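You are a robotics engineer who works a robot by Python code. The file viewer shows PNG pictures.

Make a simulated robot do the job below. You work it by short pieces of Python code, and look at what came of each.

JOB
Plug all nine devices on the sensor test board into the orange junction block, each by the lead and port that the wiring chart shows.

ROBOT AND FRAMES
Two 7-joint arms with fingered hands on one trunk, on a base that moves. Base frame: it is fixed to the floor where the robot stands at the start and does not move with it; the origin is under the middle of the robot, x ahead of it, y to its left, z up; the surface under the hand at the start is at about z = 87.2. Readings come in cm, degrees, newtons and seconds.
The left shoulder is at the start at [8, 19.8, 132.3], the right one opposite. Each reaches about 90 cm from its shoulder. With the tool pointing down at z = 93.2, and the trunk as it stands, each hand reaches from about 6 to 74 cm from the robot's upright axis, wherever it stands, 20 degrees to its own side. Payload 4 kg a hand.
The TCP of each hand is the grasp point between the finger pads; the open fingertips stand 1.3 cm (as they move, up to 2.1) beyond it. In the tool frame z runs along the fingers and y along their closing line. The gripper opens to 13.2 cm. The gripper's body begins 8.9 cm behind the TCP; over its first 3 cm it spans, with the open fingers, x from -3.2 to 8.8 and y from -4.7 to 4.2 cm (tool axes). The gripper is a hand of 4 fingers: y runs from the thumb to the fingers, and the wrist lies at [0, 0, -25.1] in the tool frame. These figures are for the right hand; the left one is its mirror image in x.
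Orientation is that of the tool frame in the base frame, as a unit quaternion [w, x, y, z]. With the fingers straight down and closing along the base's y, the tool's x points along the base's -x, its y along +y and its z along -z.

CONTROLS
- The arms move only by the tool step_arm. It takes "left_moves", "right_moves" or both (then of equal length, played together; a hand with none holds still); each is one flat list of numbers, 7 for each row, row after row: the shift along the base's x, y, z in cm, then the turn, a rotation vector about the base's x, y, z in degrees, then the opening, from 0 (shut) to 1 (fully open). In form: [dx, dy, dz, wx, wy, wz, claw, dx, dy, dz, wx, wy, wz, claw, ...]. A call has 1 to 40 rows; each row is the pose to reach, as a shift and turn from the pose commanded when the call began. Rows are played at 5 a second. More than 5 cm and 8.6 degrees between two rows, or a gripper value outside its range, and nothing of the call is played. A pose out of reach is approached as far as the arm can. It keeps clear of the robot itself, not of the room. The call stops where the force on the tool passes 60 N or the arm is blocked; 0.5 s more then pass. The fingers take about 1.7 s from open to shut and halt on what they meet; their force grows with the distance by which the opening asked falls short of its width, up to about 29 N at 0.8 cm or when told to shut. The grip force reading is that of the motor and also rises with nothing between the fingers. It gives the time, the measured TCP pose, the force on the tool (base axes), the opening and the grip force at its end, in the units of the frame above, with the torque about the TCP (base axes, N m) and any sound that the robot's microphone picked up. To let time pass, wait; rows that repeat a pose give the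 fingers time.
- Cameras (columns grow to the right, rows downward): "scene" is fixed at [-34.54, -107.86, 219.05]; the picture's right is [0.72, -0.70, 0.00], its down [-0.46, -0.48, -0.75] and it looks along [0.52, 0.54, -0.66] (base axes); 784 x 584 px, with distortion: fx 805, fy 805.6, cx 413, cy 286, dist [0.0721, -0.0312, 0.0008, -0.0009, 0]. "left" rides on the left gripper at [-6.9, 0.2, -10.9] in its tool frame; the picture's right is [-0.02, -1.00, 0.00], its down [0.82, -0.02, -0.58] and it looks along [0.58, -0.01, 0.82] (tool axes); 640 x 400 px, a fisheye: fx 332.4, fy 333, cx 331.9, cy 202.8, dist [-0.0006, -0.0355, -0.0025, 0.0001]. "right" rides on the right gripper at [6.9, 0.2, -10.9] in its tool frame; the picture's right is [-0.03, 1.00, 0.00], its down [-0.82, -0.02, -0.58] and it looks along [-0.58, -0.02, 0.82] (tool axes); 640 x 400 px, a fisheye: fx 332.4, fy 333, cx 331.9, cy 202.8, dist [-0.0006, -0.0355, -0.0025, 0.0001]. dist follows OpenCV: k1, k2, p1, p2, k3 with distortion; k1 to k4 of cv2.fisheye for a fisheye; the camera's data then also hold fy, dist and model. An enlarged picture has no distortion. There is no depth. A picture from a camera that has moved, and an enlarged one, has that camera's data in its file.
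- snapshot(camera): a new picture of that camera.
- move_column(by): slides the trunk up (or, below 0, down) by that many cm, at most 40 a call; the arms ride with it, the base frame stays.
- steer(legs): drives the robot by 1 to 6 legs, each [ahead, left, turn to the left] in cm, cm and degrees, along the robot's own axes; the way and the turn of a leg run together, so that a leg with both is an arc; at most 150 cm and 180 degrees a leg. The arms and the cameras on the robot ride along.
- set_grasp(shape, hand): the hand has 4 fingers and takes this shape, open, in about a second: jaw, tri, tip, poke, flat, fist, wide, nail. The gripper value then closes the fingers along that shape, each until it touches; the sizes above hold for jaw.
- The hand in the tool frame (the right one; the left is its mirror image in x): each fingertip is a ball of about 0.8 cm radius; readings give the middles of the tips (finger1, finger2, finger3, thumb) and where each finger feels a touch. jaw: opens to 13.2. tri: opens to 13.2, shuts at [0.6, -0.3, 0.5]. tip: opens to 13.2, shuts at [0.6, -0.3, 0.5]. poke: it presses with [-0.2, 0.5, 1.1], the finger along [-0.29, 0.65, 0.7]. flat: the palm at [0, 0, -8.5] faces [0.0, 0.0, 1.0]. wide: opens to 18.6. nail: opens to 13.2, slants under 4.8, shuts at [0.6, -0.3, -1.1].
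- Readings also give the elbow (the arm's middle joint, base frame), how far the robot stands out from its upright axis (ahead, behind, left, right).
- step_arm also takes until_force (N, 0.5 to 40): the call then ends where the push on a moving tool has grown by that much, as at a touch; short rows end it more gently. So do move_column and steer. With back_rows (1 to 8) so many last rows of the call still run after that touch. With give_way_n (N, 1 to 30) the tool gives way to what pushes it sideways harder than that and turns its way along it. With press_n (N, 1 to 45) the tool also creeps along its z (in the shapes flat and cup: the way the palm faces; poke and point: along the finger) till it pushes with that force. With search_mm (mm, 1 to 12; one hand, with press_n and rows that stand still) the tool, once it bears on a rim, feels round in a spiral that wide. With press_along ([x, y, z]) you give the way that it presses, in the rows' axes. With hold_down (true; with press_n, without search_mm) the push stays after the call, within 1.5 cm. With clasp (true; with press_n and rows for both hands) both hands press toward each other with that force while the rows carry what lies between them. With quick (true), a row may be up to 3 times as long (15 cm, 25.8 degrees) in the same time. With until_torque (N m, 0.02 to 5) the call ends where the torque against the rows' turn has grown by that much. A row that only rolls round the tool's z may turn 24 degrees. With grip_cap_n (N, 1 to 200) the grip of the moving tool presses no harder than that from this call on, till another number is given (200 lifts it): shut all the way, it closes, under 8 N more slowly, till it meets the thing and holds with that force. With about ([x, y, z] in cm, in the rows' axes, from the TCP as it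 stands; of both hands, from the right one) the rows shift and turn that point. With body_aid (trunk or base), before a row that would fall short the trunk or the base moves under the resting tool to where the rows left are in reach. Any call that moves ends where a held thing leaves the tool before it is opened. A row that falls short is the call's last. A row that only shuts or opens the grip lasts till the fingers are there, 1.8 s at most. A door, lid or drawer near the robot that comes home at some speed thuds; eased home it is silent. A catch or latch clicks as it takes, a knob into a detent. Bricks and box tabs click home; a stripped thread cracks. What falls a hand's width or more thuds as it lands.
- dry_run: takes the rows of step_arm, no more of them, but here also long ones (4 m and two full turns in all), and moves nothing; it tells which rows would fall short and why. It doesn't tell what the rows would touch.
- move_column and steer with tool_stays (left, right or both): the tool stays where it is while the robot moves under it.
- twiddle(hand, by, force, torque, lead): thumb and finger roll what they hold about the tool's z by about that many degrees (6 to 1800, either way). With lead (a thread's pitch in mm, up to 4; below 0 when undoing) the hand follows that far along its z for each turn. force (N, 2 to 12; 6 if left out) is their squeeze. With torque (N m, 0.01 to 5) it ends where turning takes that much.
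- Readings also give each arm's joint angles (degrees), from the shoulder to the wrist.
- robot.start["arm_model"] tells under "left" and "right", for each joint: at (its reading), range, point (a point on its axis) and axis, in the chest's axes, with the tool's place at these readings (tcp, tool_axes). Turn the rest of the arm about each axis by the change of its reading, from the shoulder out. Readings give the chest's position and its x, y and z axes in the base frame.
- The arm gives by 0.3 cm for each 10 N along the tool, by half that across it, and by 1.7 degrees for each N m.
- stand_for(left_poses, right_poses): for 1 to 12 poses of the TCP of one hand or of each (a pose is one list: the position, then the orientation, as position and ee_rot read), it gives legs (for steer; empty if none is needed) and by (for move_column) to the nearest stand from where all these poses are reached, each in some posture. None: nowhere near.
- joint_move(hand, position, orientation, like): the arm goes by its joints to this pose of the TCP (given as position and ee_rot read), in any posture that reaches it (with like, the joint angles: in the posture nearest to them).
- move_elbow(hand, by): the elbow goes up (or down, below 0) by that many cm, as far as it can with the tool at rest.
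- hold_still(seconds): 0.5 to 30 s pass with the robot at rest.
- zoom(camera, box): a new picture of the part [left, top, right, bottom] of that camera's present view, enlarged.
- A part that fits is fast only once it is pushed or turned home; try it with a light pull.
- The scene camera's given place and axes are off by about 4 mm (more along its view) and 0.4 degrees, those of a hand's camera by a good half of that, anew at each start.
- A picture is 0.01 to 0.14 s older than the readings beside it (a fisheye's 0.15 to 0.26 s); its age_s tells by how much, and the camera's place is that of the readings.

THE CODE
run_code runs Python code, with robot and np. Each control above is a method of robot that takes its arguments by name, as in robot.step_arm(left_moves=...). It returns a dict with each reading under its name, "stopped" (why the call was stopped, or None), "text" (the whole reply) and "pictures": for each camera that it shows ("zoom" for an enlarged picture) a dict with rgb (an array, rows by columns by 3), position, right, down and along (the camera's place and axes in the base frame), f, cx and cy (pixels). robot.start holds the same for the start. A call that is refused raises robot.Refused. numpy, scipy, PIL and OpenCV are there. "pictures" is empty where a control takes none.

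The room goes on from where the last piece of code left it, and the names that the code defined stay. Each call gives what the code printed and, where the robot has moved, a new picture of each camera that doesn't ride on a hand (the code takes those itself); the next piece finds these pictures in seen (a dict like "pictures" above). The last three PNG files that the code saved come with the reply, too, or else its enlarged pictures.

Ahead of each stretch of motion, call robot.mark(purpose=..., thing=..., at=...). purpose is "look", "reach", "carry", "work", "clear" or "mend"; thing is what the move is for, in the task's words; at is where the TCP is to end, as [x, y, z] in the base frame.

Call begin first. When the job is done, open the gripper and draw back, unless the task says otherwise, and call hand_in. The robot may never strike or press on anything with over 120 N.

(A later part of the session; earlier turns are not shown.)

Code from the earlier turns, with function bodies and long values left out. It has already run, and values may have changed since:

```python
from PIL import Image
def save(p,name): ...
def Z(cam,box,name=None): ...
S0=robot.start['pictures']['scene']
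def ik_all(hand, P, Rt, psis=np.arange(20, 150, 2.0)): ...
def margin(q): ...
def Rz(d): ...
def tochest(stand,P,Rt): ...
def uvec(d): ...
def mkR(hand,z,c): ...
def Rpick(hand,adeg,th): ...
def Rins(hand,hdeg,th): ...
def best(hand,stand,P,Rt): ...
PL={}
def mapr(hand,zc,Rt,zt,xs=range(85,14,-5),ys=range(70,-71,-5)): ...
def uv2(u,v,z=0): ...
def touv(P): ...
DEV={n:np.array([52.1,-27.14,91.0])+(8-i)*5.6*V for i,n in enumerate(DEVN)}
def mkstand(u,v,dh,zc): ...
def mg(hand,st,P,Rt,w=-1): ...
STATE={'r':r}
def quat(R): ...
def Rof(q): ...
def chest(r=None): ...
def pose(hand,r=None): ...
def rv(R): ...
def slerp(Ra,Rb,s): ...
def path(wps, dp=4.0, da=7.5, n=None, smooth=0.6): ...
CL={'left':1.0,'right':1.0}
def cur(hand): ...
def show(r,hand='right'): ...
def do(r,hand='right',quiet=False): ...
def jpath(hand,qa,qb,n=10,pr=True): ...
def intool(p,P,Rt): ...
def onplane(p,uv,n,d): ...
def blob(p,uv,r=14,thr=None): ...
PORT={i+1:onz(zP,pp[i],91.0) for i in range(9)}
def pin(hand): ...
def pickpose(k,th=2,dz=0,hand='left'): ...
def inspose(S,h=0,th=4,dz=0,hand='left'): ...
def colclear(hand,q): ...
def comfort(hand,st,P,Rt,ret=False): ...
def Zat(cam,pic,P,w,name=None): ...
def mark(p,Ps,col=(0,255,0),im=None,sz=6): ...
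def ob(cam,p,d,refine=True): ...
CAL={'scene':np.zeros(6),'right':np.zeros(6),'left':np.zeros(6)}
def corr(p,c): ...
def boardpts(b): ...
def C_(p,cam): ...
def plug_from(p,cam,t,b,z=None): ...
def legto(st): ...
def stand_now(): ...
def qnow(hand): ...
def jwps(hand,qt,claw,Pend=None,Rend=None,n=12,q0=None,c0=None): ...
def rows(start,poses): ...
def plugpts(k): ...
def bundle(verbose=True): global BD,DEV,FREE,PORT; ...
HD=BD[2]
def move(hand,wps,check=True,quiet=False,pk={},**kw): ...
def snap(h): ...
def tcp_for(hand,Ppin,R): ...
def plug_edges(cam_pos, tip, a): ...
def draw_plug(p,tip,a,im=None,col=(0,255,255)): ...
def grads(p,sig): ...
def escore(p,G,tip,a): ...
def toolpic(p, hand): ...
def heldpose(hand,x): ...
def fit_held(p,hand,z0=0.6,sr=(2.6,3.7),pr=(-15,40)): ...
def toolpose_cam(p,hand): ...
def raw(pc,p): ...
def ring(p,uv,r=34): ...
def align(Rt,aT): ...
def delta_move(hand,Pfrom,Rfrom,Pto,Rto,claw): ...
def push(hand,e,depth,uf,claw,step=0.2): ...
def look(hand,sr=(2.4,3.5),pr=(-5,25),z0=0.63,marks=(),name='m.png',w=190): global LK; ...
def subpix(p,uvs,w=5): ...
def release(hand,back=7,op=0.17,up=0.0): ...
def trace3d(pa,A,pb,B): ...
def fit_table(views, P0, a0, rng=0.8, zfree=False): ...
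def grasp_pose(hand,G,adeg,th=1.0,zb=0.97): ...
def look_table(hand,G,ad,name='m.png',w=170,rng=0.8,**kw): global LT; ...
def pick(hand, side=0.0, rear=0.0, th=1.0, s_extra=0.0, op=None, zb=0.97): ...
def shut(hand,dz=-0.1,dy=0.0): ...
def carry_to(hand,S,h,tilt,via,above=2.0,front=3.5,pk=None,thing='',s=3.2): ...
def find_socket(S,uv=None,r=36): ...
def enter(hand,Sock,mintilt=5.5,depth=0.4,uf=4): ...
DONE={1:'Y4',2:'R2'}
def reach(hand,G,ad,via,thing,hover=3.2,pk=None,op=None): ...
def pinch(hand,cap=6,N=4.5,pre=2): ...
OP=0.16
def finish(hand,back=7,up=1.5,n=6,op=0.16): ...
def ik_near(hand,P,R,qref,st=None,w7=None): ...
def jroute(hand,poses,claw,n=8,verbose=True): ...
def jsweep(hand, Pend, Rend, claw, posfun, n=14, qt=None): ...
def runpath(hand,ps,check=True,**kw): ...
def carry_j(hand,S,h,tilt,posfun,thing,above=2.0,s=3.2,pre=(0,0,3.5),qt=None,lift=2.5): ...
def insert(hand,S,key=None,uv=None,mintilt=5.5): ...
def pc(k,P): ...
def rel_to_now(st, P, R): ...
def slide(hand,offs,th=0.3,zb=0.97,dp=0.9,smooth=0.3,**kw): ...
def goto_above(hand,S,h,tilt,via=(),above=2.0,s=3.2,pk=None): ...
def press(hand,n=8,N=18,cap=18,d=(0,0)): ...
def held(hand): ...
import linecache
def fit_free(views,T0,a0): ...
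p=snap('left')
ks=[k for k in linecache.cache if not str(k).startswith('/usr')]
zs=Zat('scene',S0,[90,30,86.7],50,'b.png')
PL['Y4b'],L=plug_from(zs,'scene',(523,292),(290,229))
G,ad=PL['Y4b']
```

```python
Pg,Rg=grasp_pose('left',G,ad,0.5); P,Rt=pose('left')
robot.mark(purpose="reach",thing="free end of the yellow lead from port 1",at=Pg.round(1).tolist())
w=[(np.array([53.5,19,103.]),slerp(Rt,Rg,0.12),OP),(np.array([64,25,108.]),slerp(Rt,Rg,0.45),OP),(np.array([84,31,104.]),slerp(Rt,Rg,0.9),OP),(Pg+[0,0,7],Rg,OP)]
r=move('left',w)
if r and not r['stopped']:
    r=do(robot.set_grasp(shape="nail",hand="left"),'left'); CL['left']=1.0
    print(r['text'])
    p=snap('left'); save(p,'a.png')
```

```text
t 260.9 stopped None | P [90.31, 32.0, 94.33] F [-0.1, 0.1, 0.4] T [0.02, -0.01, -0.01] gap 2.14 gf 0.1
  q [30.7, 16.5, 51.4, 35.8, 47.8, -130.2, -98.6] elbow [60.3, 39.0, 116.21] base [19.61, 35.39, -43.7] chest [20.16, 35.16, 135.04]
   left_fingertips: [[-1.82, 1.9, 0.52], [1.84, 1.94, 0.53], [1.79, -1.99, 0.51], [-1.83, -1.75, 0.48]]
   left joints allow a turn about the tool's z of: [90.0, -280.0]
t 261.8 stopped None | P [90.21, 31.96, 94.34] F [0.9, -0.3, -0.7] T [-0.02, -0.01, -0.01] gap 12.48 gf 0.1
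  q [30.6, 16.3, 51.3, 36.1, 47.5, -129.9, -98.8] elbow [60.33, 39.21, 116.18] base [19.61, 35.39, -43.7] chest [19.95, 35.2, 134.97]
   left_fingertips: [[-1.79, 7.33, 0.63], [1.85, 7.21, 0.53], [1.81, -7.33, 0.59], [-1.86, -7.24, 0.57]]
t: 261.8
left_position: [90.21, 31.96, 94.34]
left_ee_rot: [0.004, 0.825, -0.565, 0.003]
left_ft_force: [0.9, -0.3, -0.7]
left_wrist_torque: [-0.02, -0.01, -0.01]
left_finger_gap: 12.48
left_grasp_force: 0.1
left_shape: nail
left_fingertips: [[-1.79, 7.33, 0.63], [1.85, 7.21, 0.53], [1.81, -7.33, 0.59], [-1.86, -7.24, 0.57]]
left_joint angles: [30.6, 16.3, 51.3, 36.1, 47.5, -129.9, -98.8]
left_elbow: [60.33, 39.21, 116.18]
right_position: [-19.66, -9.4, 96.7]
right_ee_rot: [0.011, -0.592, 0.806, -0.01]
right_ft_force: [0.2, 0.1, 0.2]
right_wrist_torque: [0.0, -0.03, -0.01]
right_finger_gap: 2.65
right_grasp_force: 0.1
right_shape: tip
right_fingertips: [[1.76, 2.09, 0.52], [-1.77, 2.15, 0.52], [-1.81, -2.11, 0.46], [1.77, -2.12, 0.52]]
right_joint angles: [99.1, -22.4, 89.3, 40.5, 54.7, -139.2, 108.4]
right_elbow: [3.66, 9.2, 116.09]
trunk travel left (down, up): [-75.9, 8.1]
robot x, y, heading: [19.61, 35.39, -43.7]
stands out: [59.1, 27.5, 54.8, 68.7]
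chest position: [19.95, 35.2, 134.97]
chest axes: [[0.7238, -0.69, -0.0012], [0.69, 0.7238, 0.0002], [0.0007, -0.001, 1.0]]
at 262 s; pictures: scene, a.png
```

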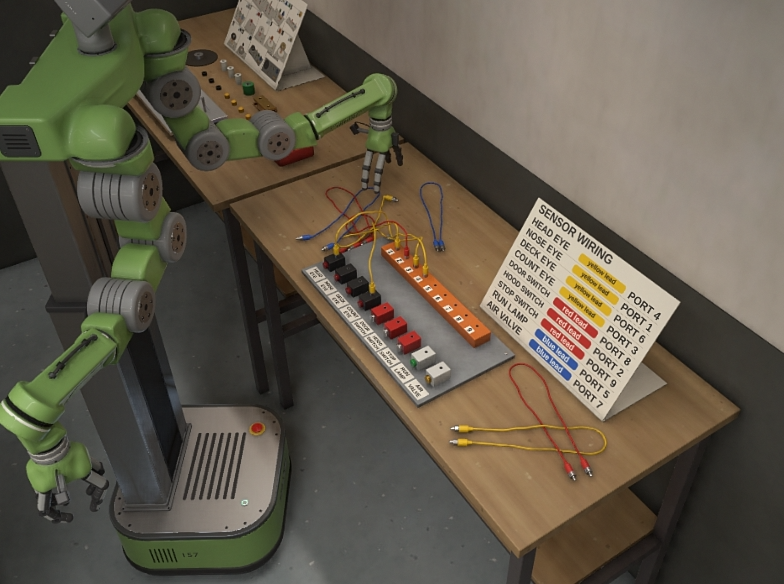

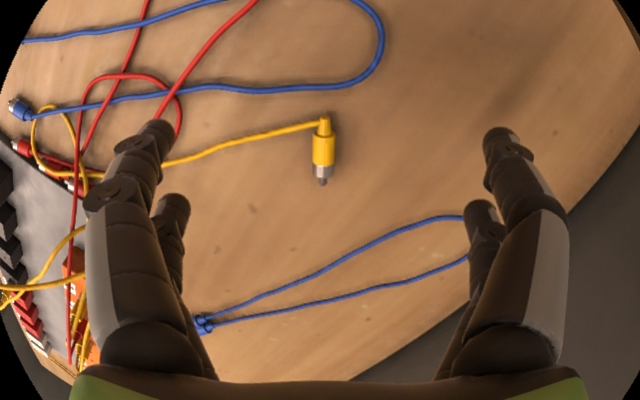

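```python
r=move('left',[(Pg+[0,0,2.6],Rg,0.19)],pk=dict(dp=1.2,n=5))
r=do(robot.hold_still(seconds=0.5),'left') if abs(r['left_finger_gap']-2.5)>0.4 else r
look_table('left',G,ad); Zat('scene',S0,Pg+[0,0,3],70,'b.png')
```

```text
t 264.0 stopped None | P [89.89, 31.8, 90.13] F [1.0, 0.5, -0.7] T [0.03, -0.02, -0.03] gap 2.82 gf 5.5
  q [30.3, 15.9, 45.5, 37.8, 42.6, -122.7, -103.6] elbow [59.96, 39.22, 114.2] base [19.61, 35.39, -43.7] chest [19.96, 35.2, 134.96]
   left_fingertips: [[-1.93, 1.89, -1.23], [1.8, 1.9, -1.18], [1.83, -2.06, -1.19], [-1.79, -2.33, -1.23]]
   left joints allow a turn about the tool's z of: [70.0, -280.0]
plug [90.46 30.28 86.71] head -69.7 pitch 0.4 score 2.85 shift [-0.23 -0.05  0.01]
at 264 s; pictures: scene, m.png, b.png
```

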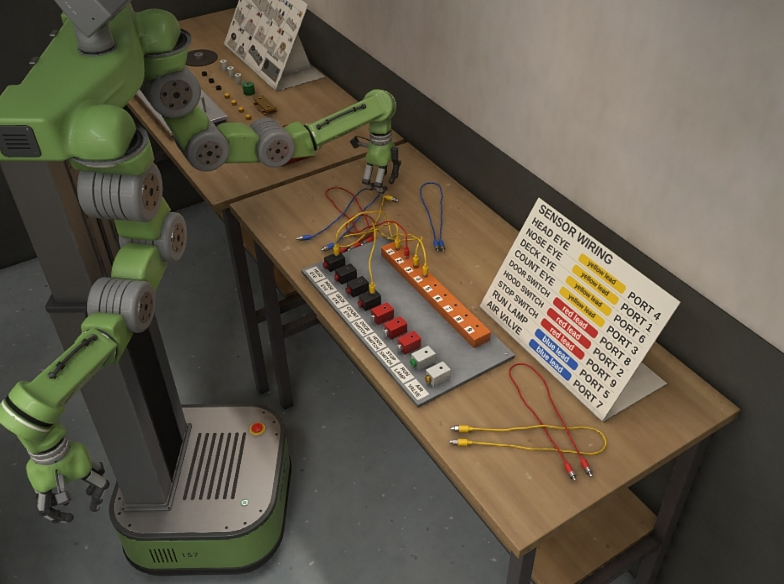

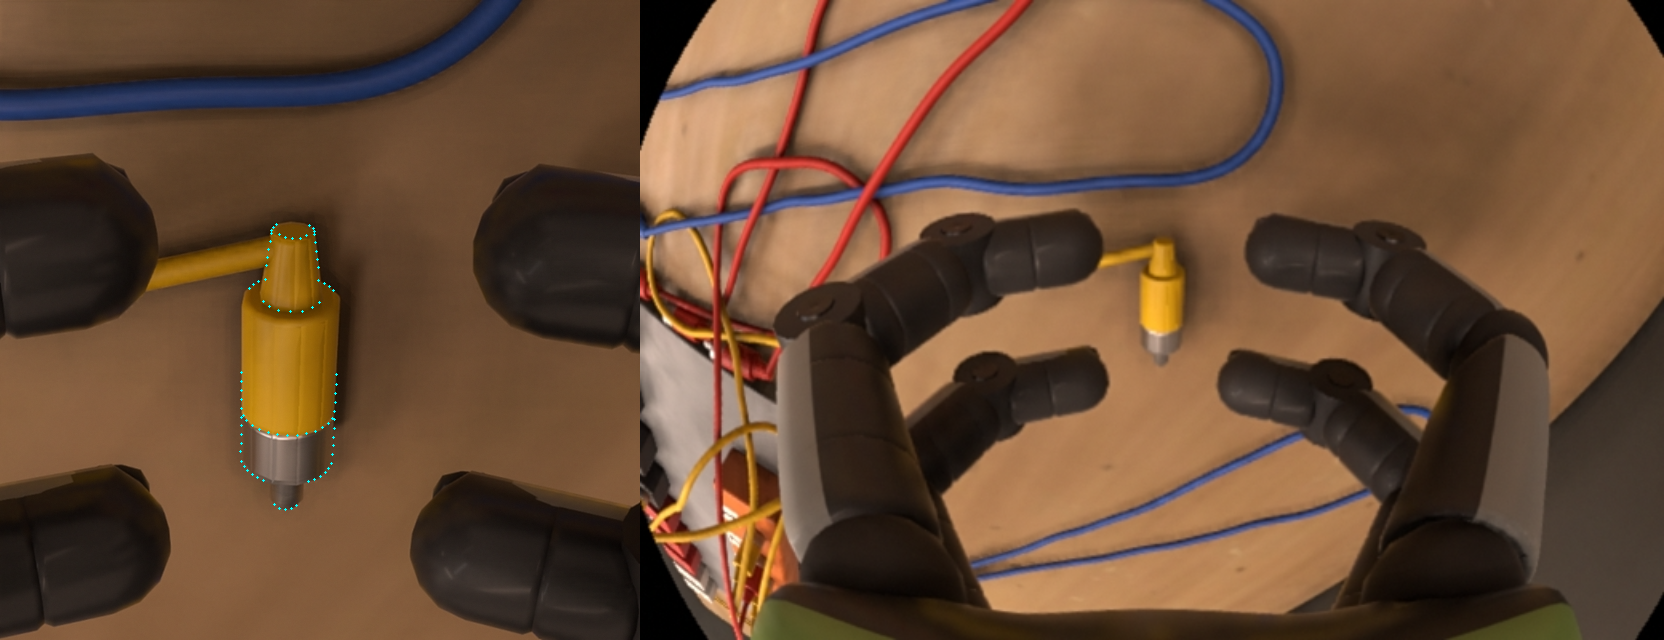

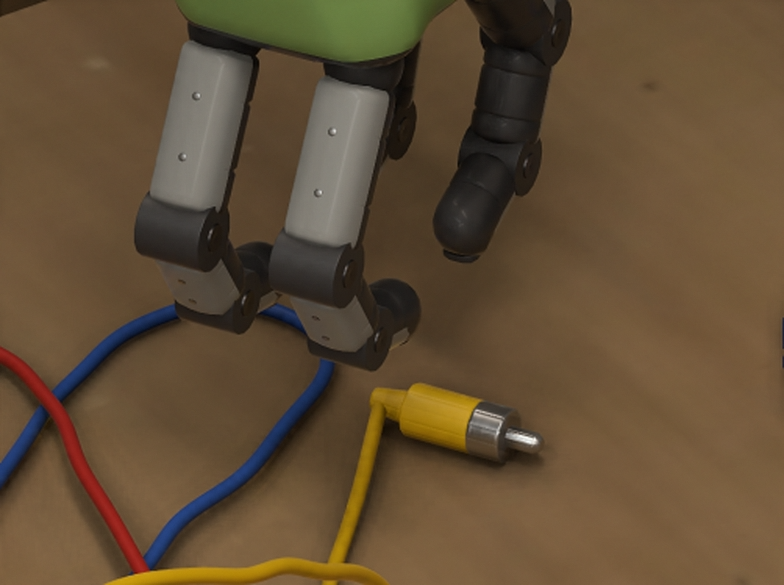

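```python
PINS={'tip':np.array([-1.78,0,0.52]),'nail':np.array([-1.8,0,-1.15])}
def pin(hand): return PINS[STATE['r'][hand+'_shape']]*np.array([1 if hand=='right' else -1,1,1])
r=pick('left',th=-6.5,s_extra=-0.25,op=0.17,zb=1.3)
P0=pose('left')[0]
r=do(robot.step_arm(left_moves=[0,0,0,0,0,0,0.17]*3+[0,0,0,0,0,0,0.0],press_n=3,press_along=[0,0,-1],grip_cap_n=5),'left'); CL['left']=0.0
print(pose('left')[0]-P0)
def look(hand,sr=(2.4,3.5),pr=(-5,25),z0=0.63,marks=(),name='m.png',w=190):
    global LK
    p=snap(hand); P,Rt=pose(hand); sg=1 if hand=='left' else -1; l=Zat(hand,p,P+Rt@[3.0*sg,0,pin(hand)[2]],w)
    x,sc,q=fit_held(l,hand,z0,sr=sr,pr=pr); tipT,aT=heldpose(hand,x); Pc,Rc=toolpose_cam(p,hand)
    print('held s,pitch,y,yaw,z',x,'score',round(sc,2),'| tip',Pc+Rc@tipT,'axis',Rc@aT)
    im=draw_plug(q,tipT,aT)
    if len(marks): im=mark(C_(l,hand),marks,im=im)
    Image.fromarray(im).save(name)
    LK=dict(p=p,l=l,lc=C_(l,hand),x=x,tipT=tipT,aT=aT,Pc=Pc,Rc=Rc,tip=Pc+Rc@tipT,sc=sc); return LK
look('left',sr=(2.4,3.5),pr=(-15,12),z0=-0.9,w=220); Zat('scene',S0,Pg+[0,0,1],60,'b.png')
```

```text
t 265.6 stopped None | P [89.94, 31.88, 86.55] F [0.8, -0.1, 0.0] T [0.0, 0.01, -0.01] gap 2.32 gf 0.1
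  q [27.9, 23.7, 35.7, 32.3, 34.5, -117.4, -104.5] elbow [61.35, 37.67, 114.14] base [19.61, 35.39, -43.7] chest [19.99, 35.19, 134.96]
   left_fingertips: [[-1.76, 2.04, -0.96], [1.74, 1.98, -1.16], [1.84, -1.86, -1.15], [-1.75, -1.98, -1.13]]
   left joints allow a turn about the tool's z of: [70.0, -280.0]
t 268.1 stopped None | P [89.97, 31.92, 86.02] F [-0.3, 0.1, 3.1] T [0.07, 0.03, -0.01] gap 0.02 gf 3.6
  q [27.7, 24.4, 34.8, 31.8, 33.9, -116.8, -104.6] elbow [61.26, 37.58, 114.14] base [19.61, 35.39, -43.7] chest [19.91, 35.18, 134.97]
   left_fingertips: [[-1.79, 0.48, -0.82], [1.87, 1.41, -1.07], [1.9, -1.37, -1.05], [-1.84, -0.5, -0.75]]
   left_touch: [-, [1.89, 0.68, -0.95], [1.85, -0.71, -0.97], -]
   left joints allow a turn about the tool's z of: [70.0, -280.0]
[ 0.03  0.04 -0.53]
held s,pitch,y,yaw,z [ 3.25 -6.71  0.02  1.68 -0.89] score 2.94 | tip [91.8  27.04 86.67] axis [ 0.33 -0.95  0.  ]
at 272 s; pictures: scene, m.png, b.png
```

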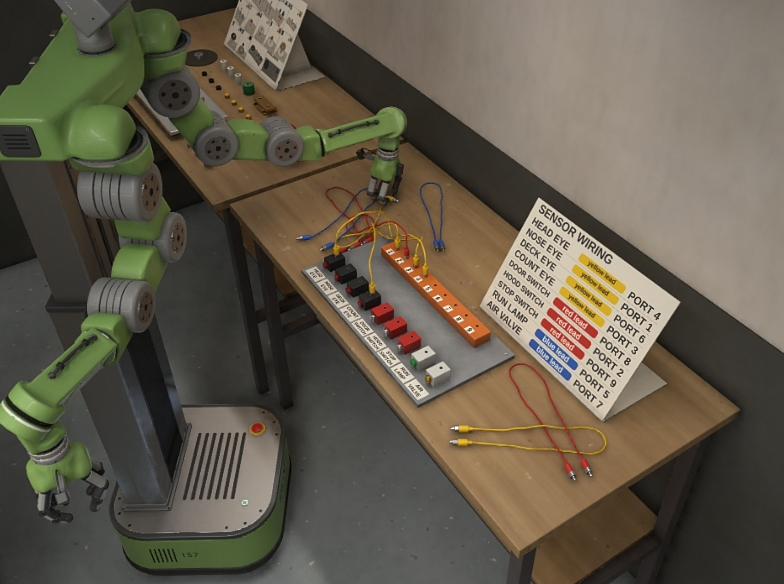

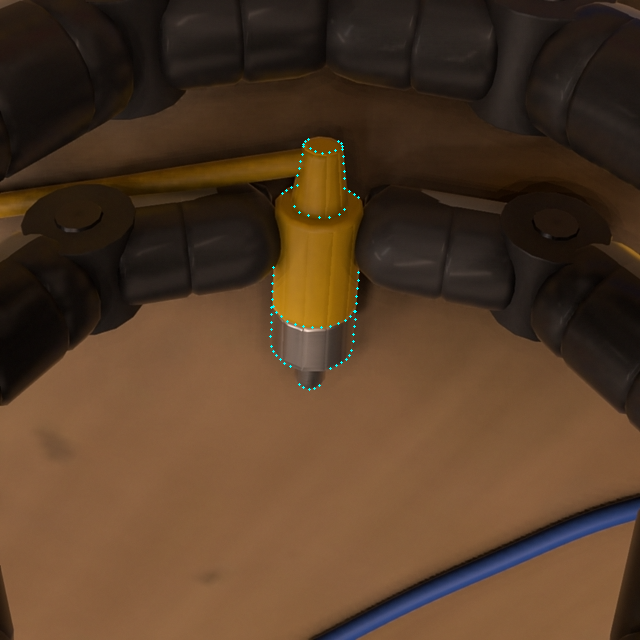

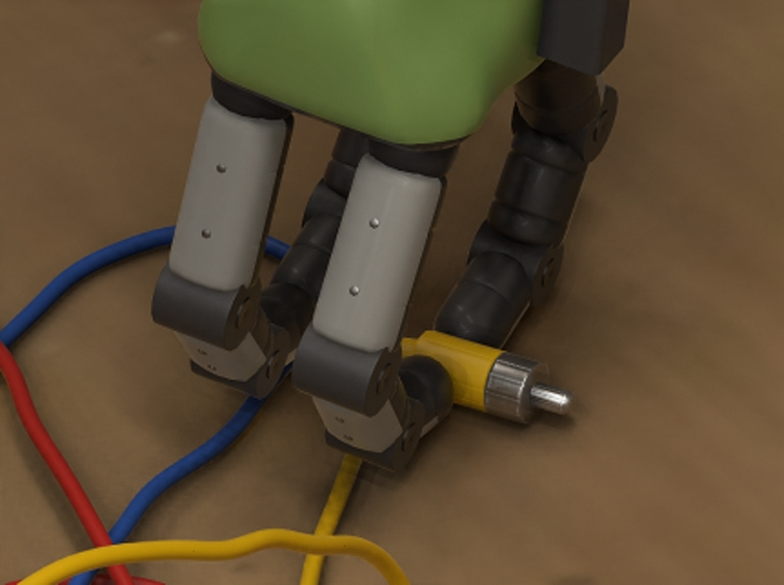

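```python
P,Rt=pose('left'); Ri=Rins('left',HD+15,2); Pi=tcp_for('left',DEV['NOSE']+[0,0,3.2+2],Ri)
robot.mark(purpose="carry",thing="yellow lead from port 1 to NOSE EYE",at=(Pi-[0,0,3]).round(1).tolist())
w=[(P+[0,0,2.5],Rt,0.0),(np.array([87,30,97.]),slerp(Rt,Ri,0.15),0.0),(np.array([78,26,105.]),slerp(Rt,Ri,0.5),0.0)]
r=move('left',w,pk=dict(dp=2.0,da=6.5,smooth=0.4),grip_cap_n=7)
look('left',sr=(2.6,3.7),pr=(-20,15),z0=-0.85,w=220); save(LK['p'],'a.png'); zs=Z('scene',[285,165,465,300],'b.png')
```

```text
t 276.0 stopped None | P [77.81, 26.03, 104.9] F [0.3, -0.4, -1.0] T [0.0, 0.03, -0.01] gap 0.02 gf 7.3
  q [-8.3, -17.5, 63.4, 72.0, -1.7, -138.0, -121.8] elbow [45.05, 36.36, 109.8] base [19.61, 35.39, -43.7] chest [19.92, 35.09, 134.95]
   left_fingertips: [[-1.74, 0.39, -0.88], [1.77, 1.33, -1.15], [1.83, -1.18, -1.11], [-1.8, -0.57, -1.03]]
   left_touch: [-, [1.87, 0.63, -1.18], [1.8, -0.73, -0.95], -]
   left joints allow a turn about the tool's z of: [50.0, -290.0]
held s,pitch,y,yaw,z [ 3.27 -5.54  0.02  1.37 -0.84] score 2.43 | tip [ 76.4   21.88 102.21] axis [-0.23 -0.75 -0.63]
at 276 s; pictures: scene, m.png, a.png, b.png
```

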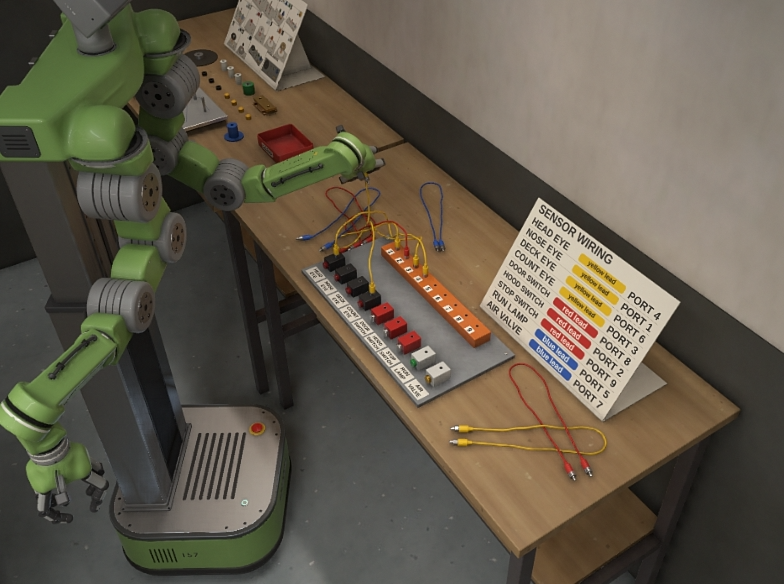

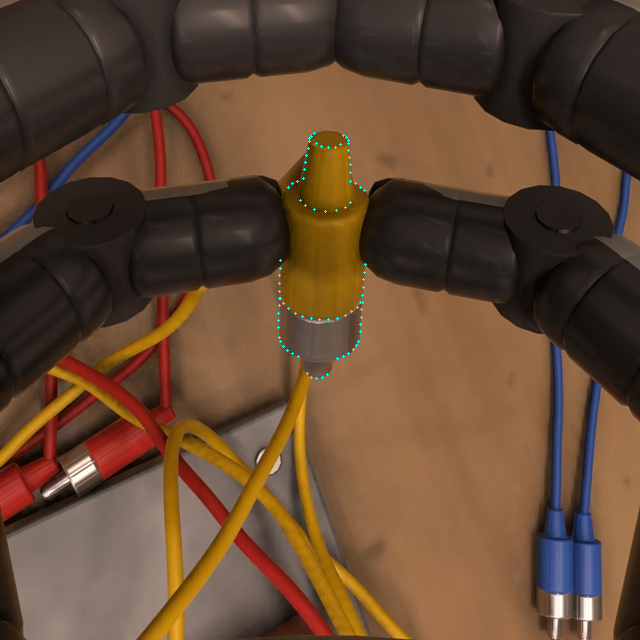

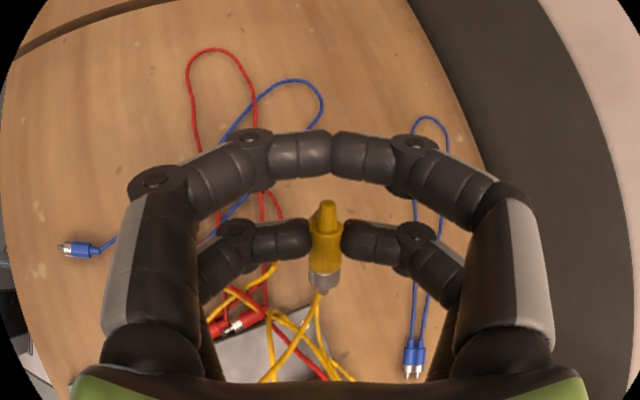

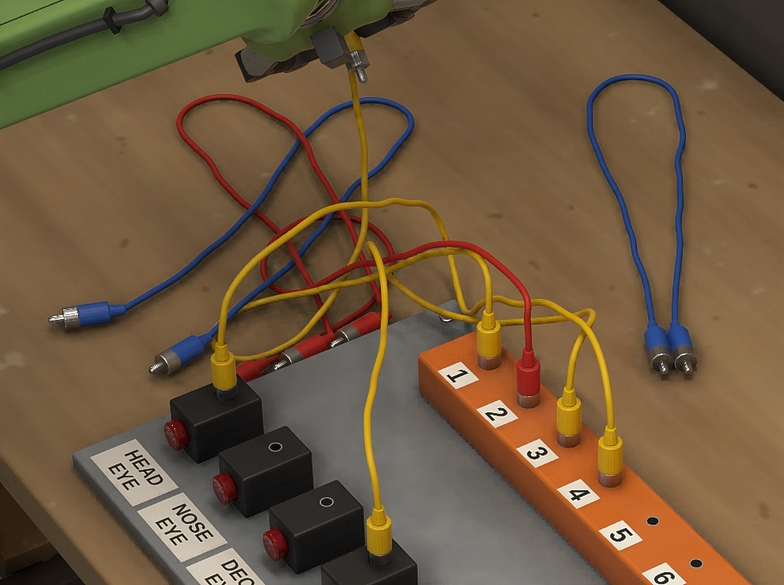

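```python
DEV['NOSE']=np.array([59.75,11.68,90.22])
P,Rt=pose('left'); Ri=Rins('left',HD+15,-1); Pi=tcp_for('left',DEV['NOSE']+[0,0,3.25+1.8],Ri); hv=uvec(HD+15)
w=[(np.array([68,17,107.5]),slerp(Rt,Ri,0.6),0.0),(Pi-hv*1.0+[0,-0.5,7.5],Ri,0.0),(Pi-hv*0.8+[0,-0.3,2.5],Ri,0.0),(Pi,Ri,0.0)]
r=move('left',w,pk=dict(dp=2.2,da=6.5,smooth=0.4))
look('left',sr=(2.8,3.7),pr=(-20,15),z0=-0.85,w=220,marks=[DEV['NOSE']]); save(LK['p'],'a.png'); zs=Z('scene',[285,165,465,300],'b.png')
```

```text
t 279.7 stopped None | P [61.29, 11.71, 97.02] F [-0.4, -0.7, -0.2] T [-0.05, -0.04, 0.0] gap 0.02 gf 6.8
  q [-51.5, -19.8, 44.6, 55.4, -46.6, -123.3, -127.2] elbow [38.81, 39.49, 105.4] base [19.61, 35.39, -43.7] chest [19.73, 35.06, 134.96]
   left_fingertips: [[-1.74, 0.39, -0.88], [1.77, 1.33, -1.15], [1.83, -1.18, -1.11], [-1.8, -0.57, -1.03]]
   left_touch: [-, [1.93, 0.69, -1.09], [1.81, -0.75, -1.03], -]
   left joints allow a turn about the tool's z of: [50.0, -300.0]
held s,pitch,y,yaw,z [ 3.27 -5.41  0.01  1.22 -0.84] score 2.98 | tip [60.22 11.73 92.08] axis [-0.08  0.01 -1.  ]
at 280 s; pictures: scene, m.png, a.png, b.png
```

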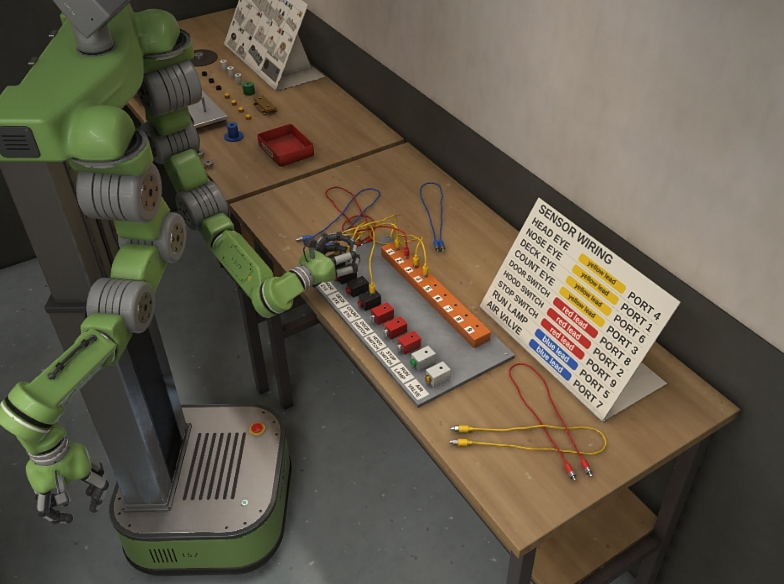

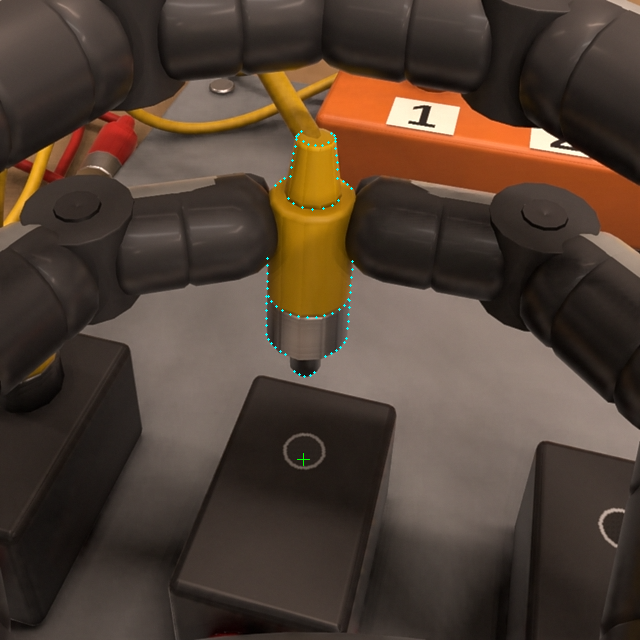

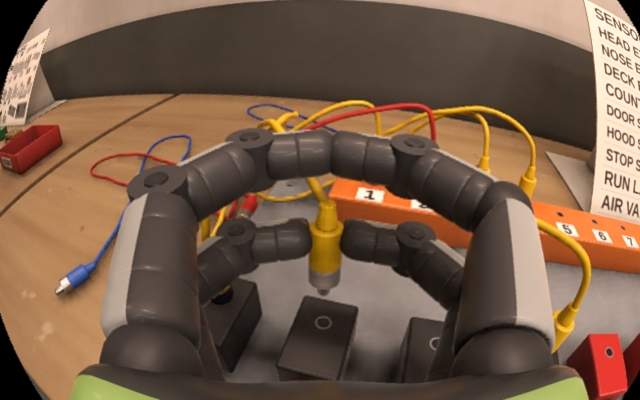

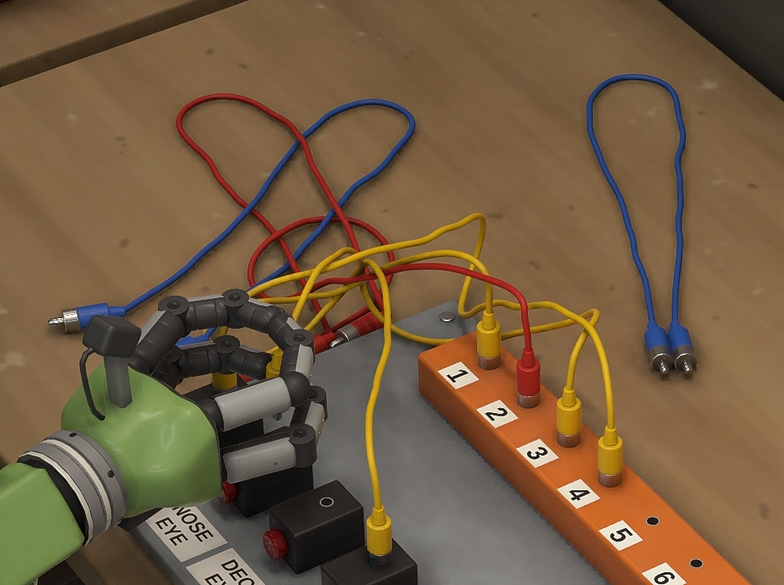

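```python
def insert(hand,S,key=None,uv=None,mintilt=5.5):
    Sock,u=find_socket(S,uv)
    enter(hand,Sock,mintilt=mintilt)
    look(hand,sr=(LK['x'][0]-0.3,LK['x'][0]+0.2),pr=(LK['x'][1]-9,LK['x'][1]+9),z0=LK['x'][4],marks=[Sock],name='m1.png',w=220 if STATE['r'][hand+'_shape']=='nail' else 190)
    return Sock
Sock=insert('left',DEV['NOSE'],uv=(304,451),mintilt=-4)
```

```text
socket px [304. 451.] at [59.91 11.68 90.22] off model [0.16 0.   0.  ]
tilt -5.4 height 1.86 lateral [-0.31 -0.05]
t 282.0 stopped None | P [60.31, 11.71, 95.1] F [0.3, -0.7, 3.9] T [0.02, 0.04, 0.06] gap 0.02 gf 7.0
  q [-52.7, -15.0, 39.1, 50.3, -46.2, -126.7, -118.7] elbow [38.67, 38.21, 104.8] base [19.61, 35.39, -43.7] chest [19.68, 35.08, 134.96]
   left_fingertips: [[-1.74, 0.39, -0.88], [1.77, 1.33, -1.15], [1.83, -1.18, -1.11], [-1.8, -0.57, -1.03]]
   left_touch: [-, [1.99, 0.64, -1.02], [1.74, -0.67, -0.99], -]
   left joints allow a turn about the tool's z of: [60.0, -290.0]
held s,pitch,y,yaw,z [ 3.19 -1.87  0.01  0.36 -0.85] score 2.85 | tip [59.91 11.6  89.98] axis [ 0.04 -0.02 -1.  ]
at 282 s; pictures: scene, m1.png
```

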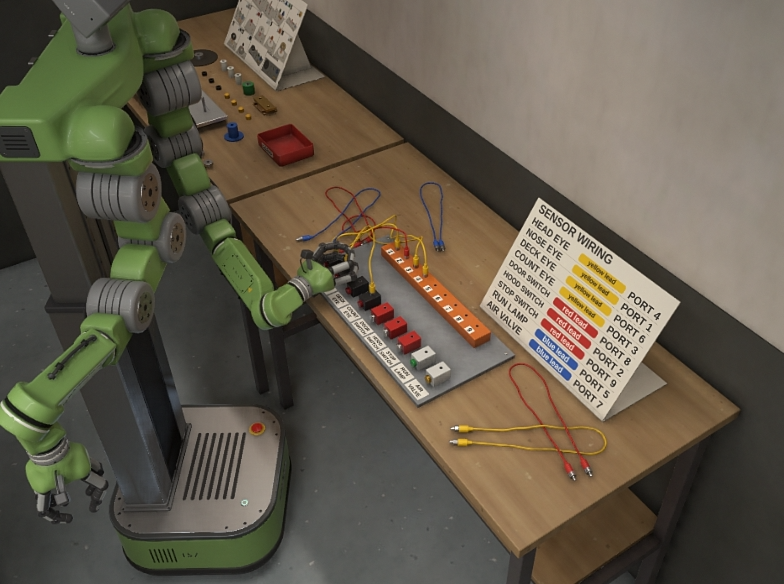

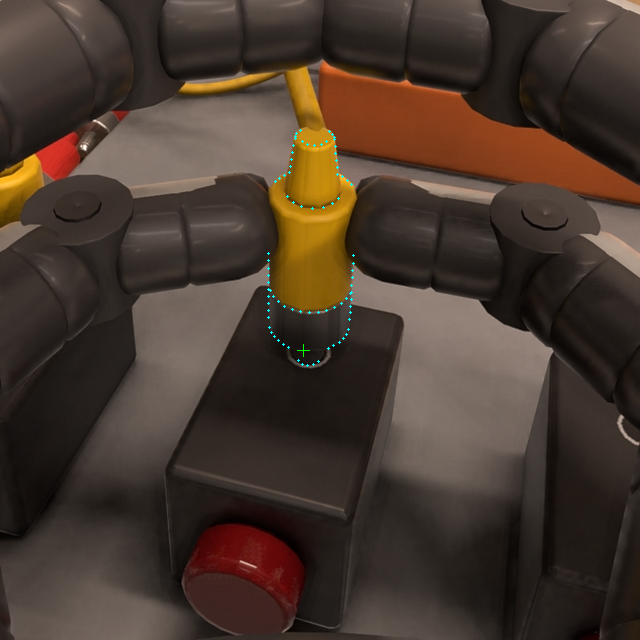

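```python
r=press('left',n=7)
if 'snap' in r['text']:
    DONE['NOSE']='Y4'; release('left',back=6,op=0.16,up=2.0); p=snap('left'); save(p,'a.png'); zs=Z('scene',[285,165,465,300],'b.png')
else: look('left',sr=(2.5,3.4),pr=(-10,15),z0=-0.85,w=220)
```

```text
t 283.9 stopped None | P [60.17, 11.82, 93.95] F [-1.3, 1.3, 9.4] T [0.09, 0.15, -0.02] gap 0.02 gf 18.4
  q [-52.7, -13.3, 37.5, 48.6, -45.7, -126.7, -116.8] elbow [38.71, 37.78, 104.87] base [19.61, 35.39, -43.7] chest [19.64, 35.18, 134.92]
   left_fingertips: [[-1.82, 0.28, -0.99], [1.8, 1.16, -1.23], [1.82, -1.1, -1.2], [-1.84, -0.47, -0.96]]
   left_touch: [-, [1.87, 0.69, -0.92], [1.73, -0.58, -0.95], -]
   left joints allow a turn about the tool's z of: [60.0, -290.0]
went 1.15
held s,pitch,y,yaw,z [ 2.65  1.25  0.04  1.27 -0.9 ] score 2.48 | tip [59.81 11.71 89.55] axis [ 0.09  0.   -1.  ]
at 284 s; pictures: scene, m.png
```

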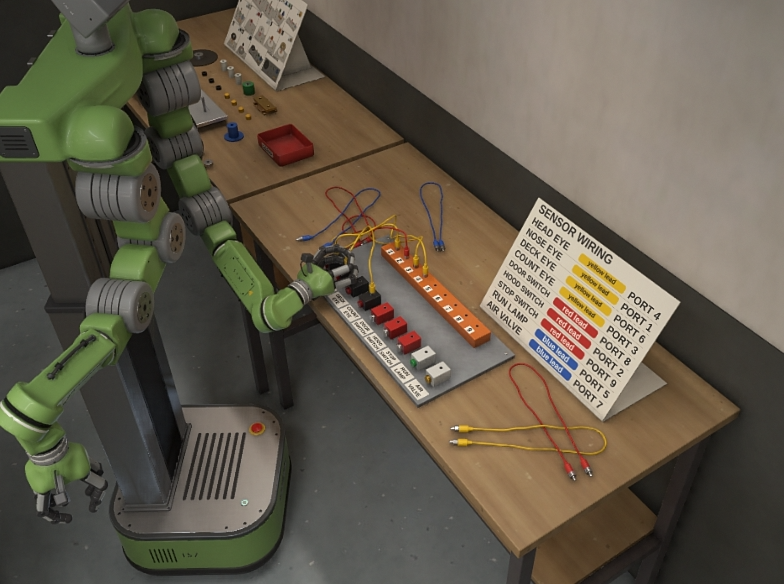

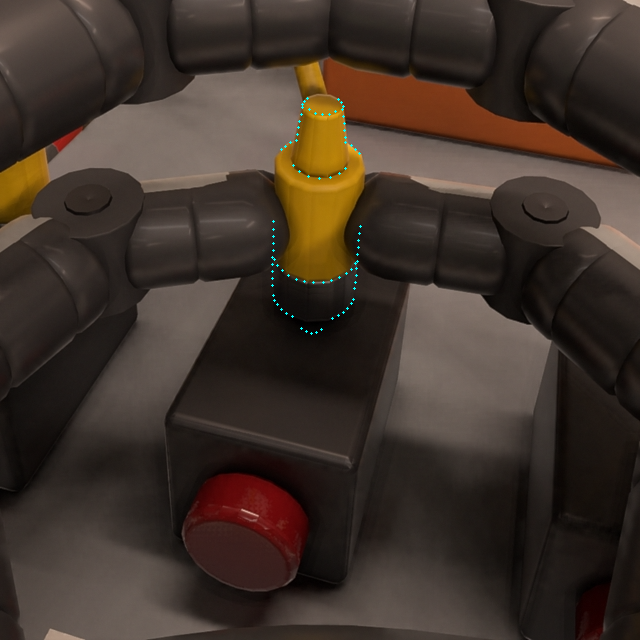

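```python
r=do(robot.step_arm(left_moves=[0.1,0,0.1,0,0,0,0]*3,grip_cap_n=200),'left')
r=press('left',n=5,N=18,cap=200)
if 'snap' in r['text']:
    DONE['NOSE']='Y4'; release('left',back=6,op=0.16,up=2.0); p=snap('left'); save(p,'a.png'); zs=Z('scene',[285,165,465,300],'b.png')
else: look('left',sr=(2.0,3.0),pr=(-10,15),z0=-0.9,w=220)
```

```text
t 284.6 stopped None | P [60.19, 11.86, 93.94] F [-0.1, 1.3, 6.8] T [0.0, 0.07, -0.02] gap 0.02 gf 29.2
  q [-52.8, -13.6, 37.6, 48.7, -45.7, -126.7, -116.9] elbow [38.61, 38.02, 104.76] base [19.61, 35.39, -43.7] chest [19.67, 35.15, 134.92]
   left_fingertips: [[-1.82, 0.28, -0.99], [1.8, 1.16, -1.23], [1.82, -1.1, -1.2], [-1.84, -0.47, -0.96]]
   left_touch: [-, [1.93, 0.66, -0.71], [1.68, -0.62, -0.76], -]
   left joints allow a turn about the tool's z of: [60.0, -290.0]
t 285.8 stopped None | P [60.34, 11.69, 93.77] F [1.1, 1.9, 18.4] T [0.08, 0.14, -0.02] gap 0.02 gf 29.4
  q [-52.6, -12.8, 36.9, 48.0, -45.9, -126.7, -116.2] elbow [38.51, 37.76, 104.72] base [19.61, 35.39, -43.7] chest [19.48, 35.26, 134.98]
   left_fingertips: [[-1.82, 0.28, -0.99], [1.8, 1.16, -1.23], [1.82, -1.1, -1.2], [-1.84, -0.47, -0.96]]
   left_touch: [-, [1.9, 0.66, -0.76], [1.61, -0.64, -0.83], -]
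   left joints allow a turn about the tool's z of: [60.0, -290.0]
   heard: snap
went 0.17
t 287.6 stopped None | P [54.49, 11.26, 94.99] F [-0.1, 0.7, 0.1] T [-0.01, 0.0, 0.02] gap 2.06 gf 0.0
  q [-62.0, -10.1, 35.5, 49.0, -32.4, -142.8, -107.3] elbow [37.22, 36.63, 104.8] base [19.61, 35.39, -43.7] chest [19.77, 35.15, 134.98]
   left_fingertips: [[-1.8, 1.83, -1.15], [1.78, 1.82, -1.1], [1.81, -1.93, -1.07], [-1.8, -1.79, -1.09]]
   left joints allow a turn about the tool's z of: [70.0, -280.0]
at 288 s; pictures: scene, a.png, b.png
```

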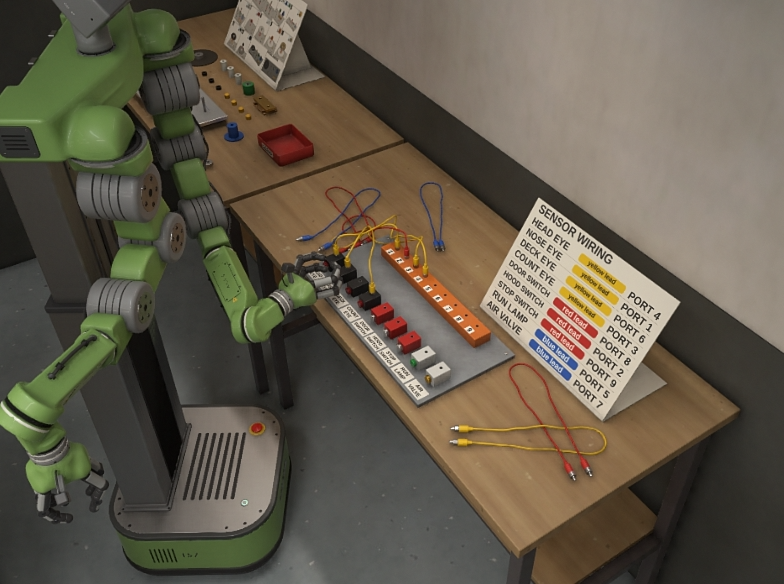

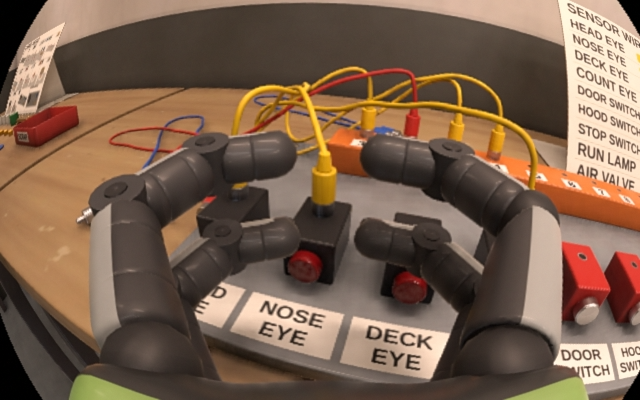

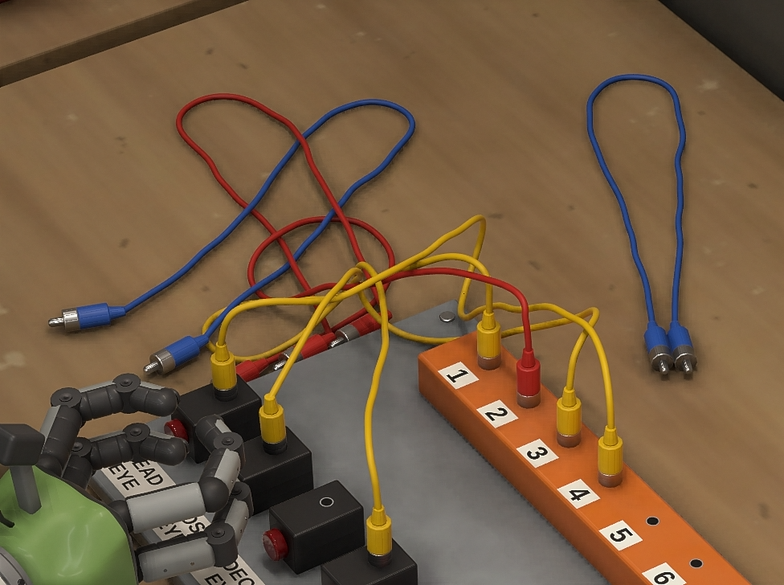

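```python
zs=Zat('scene',S0,[87,7,86.7],50,'a.png'); zw=Z('scene',[380,160,520,300],'b.png')
print(CAL)
```

```text
{'scene': array([-0.05, -0.08, -0.71,  0.16, -0.16, -0.17]), 'right': array([ 0.11,  0.17,  0.17,  0.08, -0.11,  0.01]), 'left': array([ 0.12, -0.03, -0.02, -0.1 , -0.16,  0.04])}
at 288 s; pictures: a.png, b.png
```

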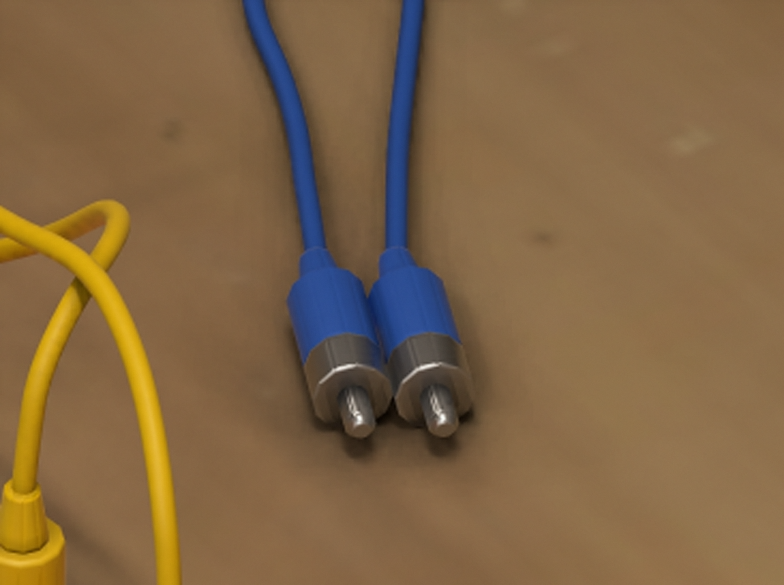

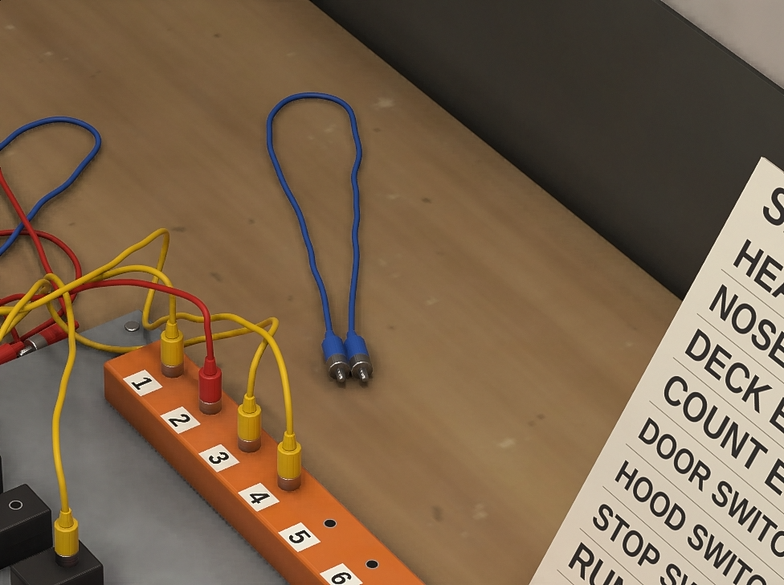

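```python
PL['B1a'],L1=plug_from(zs,'scene',(360,427),(314,255)); PL['B1b'],L2=plug_from(zs,'scene',(443,426),(395,255)); print(PL['B1a'],L1,PL['B1b'],L2)
G,ad=PL['B1b']; Pg,Rg=grasp_pose('left',G,ad,0); Pi,Ri=inspose(PORT[5],20,5)
res=[]
for u in (-34,-28,-22,-17):
  for v in (66,74,82,90,98):
    for dh in (-15,-25,-35,-45):
      for zc in (130,135,140):
        st=mkstand(u,v,dh,zc); c1=comfort('left',st,Pg,Rg)
        if c1>8:
            c2=comfort('left',st,Pi,Ri)
            if c2>8:
                c3=comfort('left',st,np.array([95,20,132.]),slerp(Rg,Ri,0.7)); res.append((min(c1,c2,c3),c1,c2,c3,u,v,dh,zc))
res.sort(reverse=True); print(*res[:15],sep='\n')
st=stand_now(); print(comfort('left',st,Pg,Rg,True),comfort('left',st,Pi,Ri,True))
```

```text
(array([85.64,  6.52, 86.7 ]), np.float64(-126.06033121868714)) 4.754338201506414 (array([86.65,  5.55, 86.7 ]), np.float64(-125.8725925833943)) 4.729423407143623
(17, 21, 23, 17, -28, 74, -15, 130)
(16, 17, 19, 16, -28, 66, -15, 130)
(15, 20, 20, 15, -34, 82, -35, 130)
(15, 15, 25, 20, -34, 74, -35, 130)
(15, 15, 25, 17, -28, 74, -25, 135)
(15, 15, 21, 15, -28, 82, -45, 140)
(15, 15, 20, 16, -22, 74, -15, 140)
(14, 22, 20, 14, -34, 82, -45, 130)
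(14, 15, 20, 14, -28, 82, -35, 140)
(14, 14, 24, 20, -34, 74, -25, 130)
(14, 14, 23, 18, -28, 74, -15, 135)
(14, 14, 22, 18, -34, 82, -45, 135)
(14, 14, 21, 15, -34, 82, -35, 135)
(13, 16, 21, 13, -34, 82, -25, 130)
(12, 25, 21, 12, -28, 82, -35, 135)
(-1, None) (-1, None)
at 288 s; pictures: none, as the robot has not moved
```

```python
def to_now(st,P,R):
    # pose now which, after the drive to st, becomes (P,R)
    s=stand_now(); M=Rz(s[2]-st[2]); return M@(np.array(P,float)-[st[0],st[1],0])+[s[0],s[1],0],M@R
stB=mkstand(-28,76,-25,132)
l=uvec(ad+90); Pn,Rn=to_now(stB,Pg+l*2.6+[0,0,18],Rg); P,Rt=pose('left'); print(Pn)
robot.mark(purpose="reach",thing="blue lead behind the block",at=Pg.round(1).tolist())
r=move('left',[(P+[-1,0,7],slerp(Rt,Rn,0.1),0.2),(np.array([62,17,109.]),slerp(Rt,Rn,0.45),0.3),(Pn,Rn,0.38)])
if r and not r['stopped']:
    r=do(robot.steer(legs=[legto(stB)]),'left'); p=snap('left'); save(p,'a.png')
```

```text
[ 87.28  16.45 103.82]
t 291.7 stopped None | P [87.32, 16.28, 103.51] F [0.1, 0.1, 0.3] T [-0.01, 0.03, -0.02] gap 4.96 gf 0.0
  q [13.8, 29.1, 51.2, 29.4, 54.9, -141.1, -139.3] elbow [60.96, 31.47, 121.92] base [19.61, 35.39, -43.7] chest [19.93, 35.09, 135.7]
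   left_fingertips: [[-1.78, 3.29, -0.88], [1.83, 3.25, -0.87], [1.81, -3.4, -1.02], [-1.81, -3.2, -0.93]]
   left joints allow a turn about the tool's z of: [50.0, -320.0]
t 294.0 stopped None | P [90.25, 5.31, 103.47] F [0.7, -0.6, -0.2] T [-0.02, 0.01, 0.03] gap 4.96 gf 0.1
  q [13.8, 29.1, 51.3, 29.4, 54.9, -141.1, -139.3] elbow [62.37, 16.92, 121.74] base [20.54, 15.18, -35.8] chest [20.74, 14.58, 135.72]
   left_fingertips: [[-1.78, 3.29, -0.88], [1.83, 3.25, -0.87], [1.81, -3.4, -1.02], [-1.81, -3.2, -0.93]]
at 294 s; pictures: scene, a.png
```

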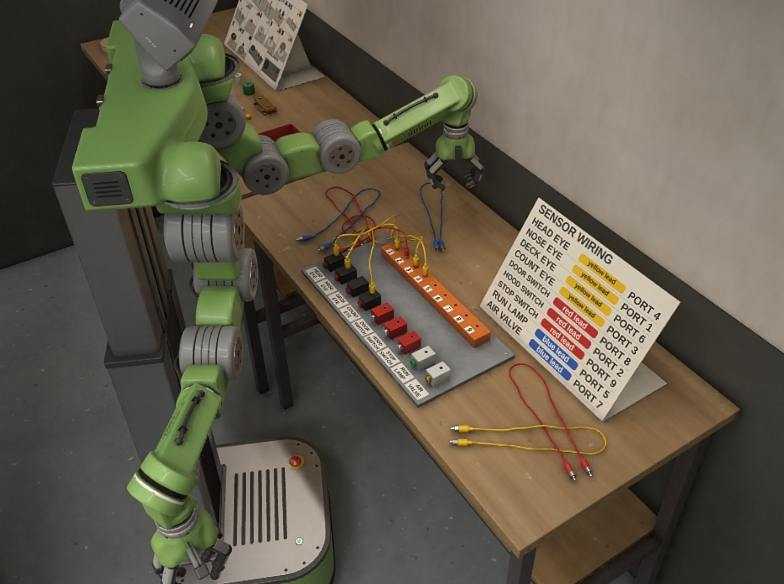

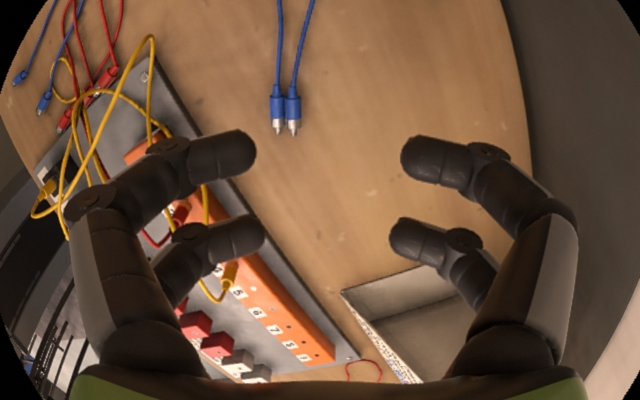

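```python
b=-uvec(ad)
r=move('left',[(Pg+l*4.7+b*2.5+[0,0,5.0],Rg,0.7)],pk=dict(dp=2.5))
look_table('left',G,ad,rng=0.4)
```

```text
t 296.4 stopped None | P [92.93, 6.54, 90.82] F [-0.3, -0.5, 0.8] T [0.0, -0.02, 0.0] gap 8.6 gf 0.0
  q [15.7, 37.7, 24.4, 31.5, 37.8, -114.2, -158.3] elbow [63.78, 17.16, 118.11] base [20.53, 15.2, -35.8] chest [20.79, 14.83, 135.92]
   left_fingertips: [[-1.79, 5.39, 0.49], [1.79, 5.42, 0.47], [1.76, -5.44, 0.53], [-1.92, -5.34, 0.57]]
   left joints allow a turn about the tool's z of: [10.0, -330.0]
plug [86.72  5.65 86.72] head -125.9 pitch 0.4 score 2.98 shift [0.07 0.1  0.02]
at 297 s; pictures: scene, m.png
```

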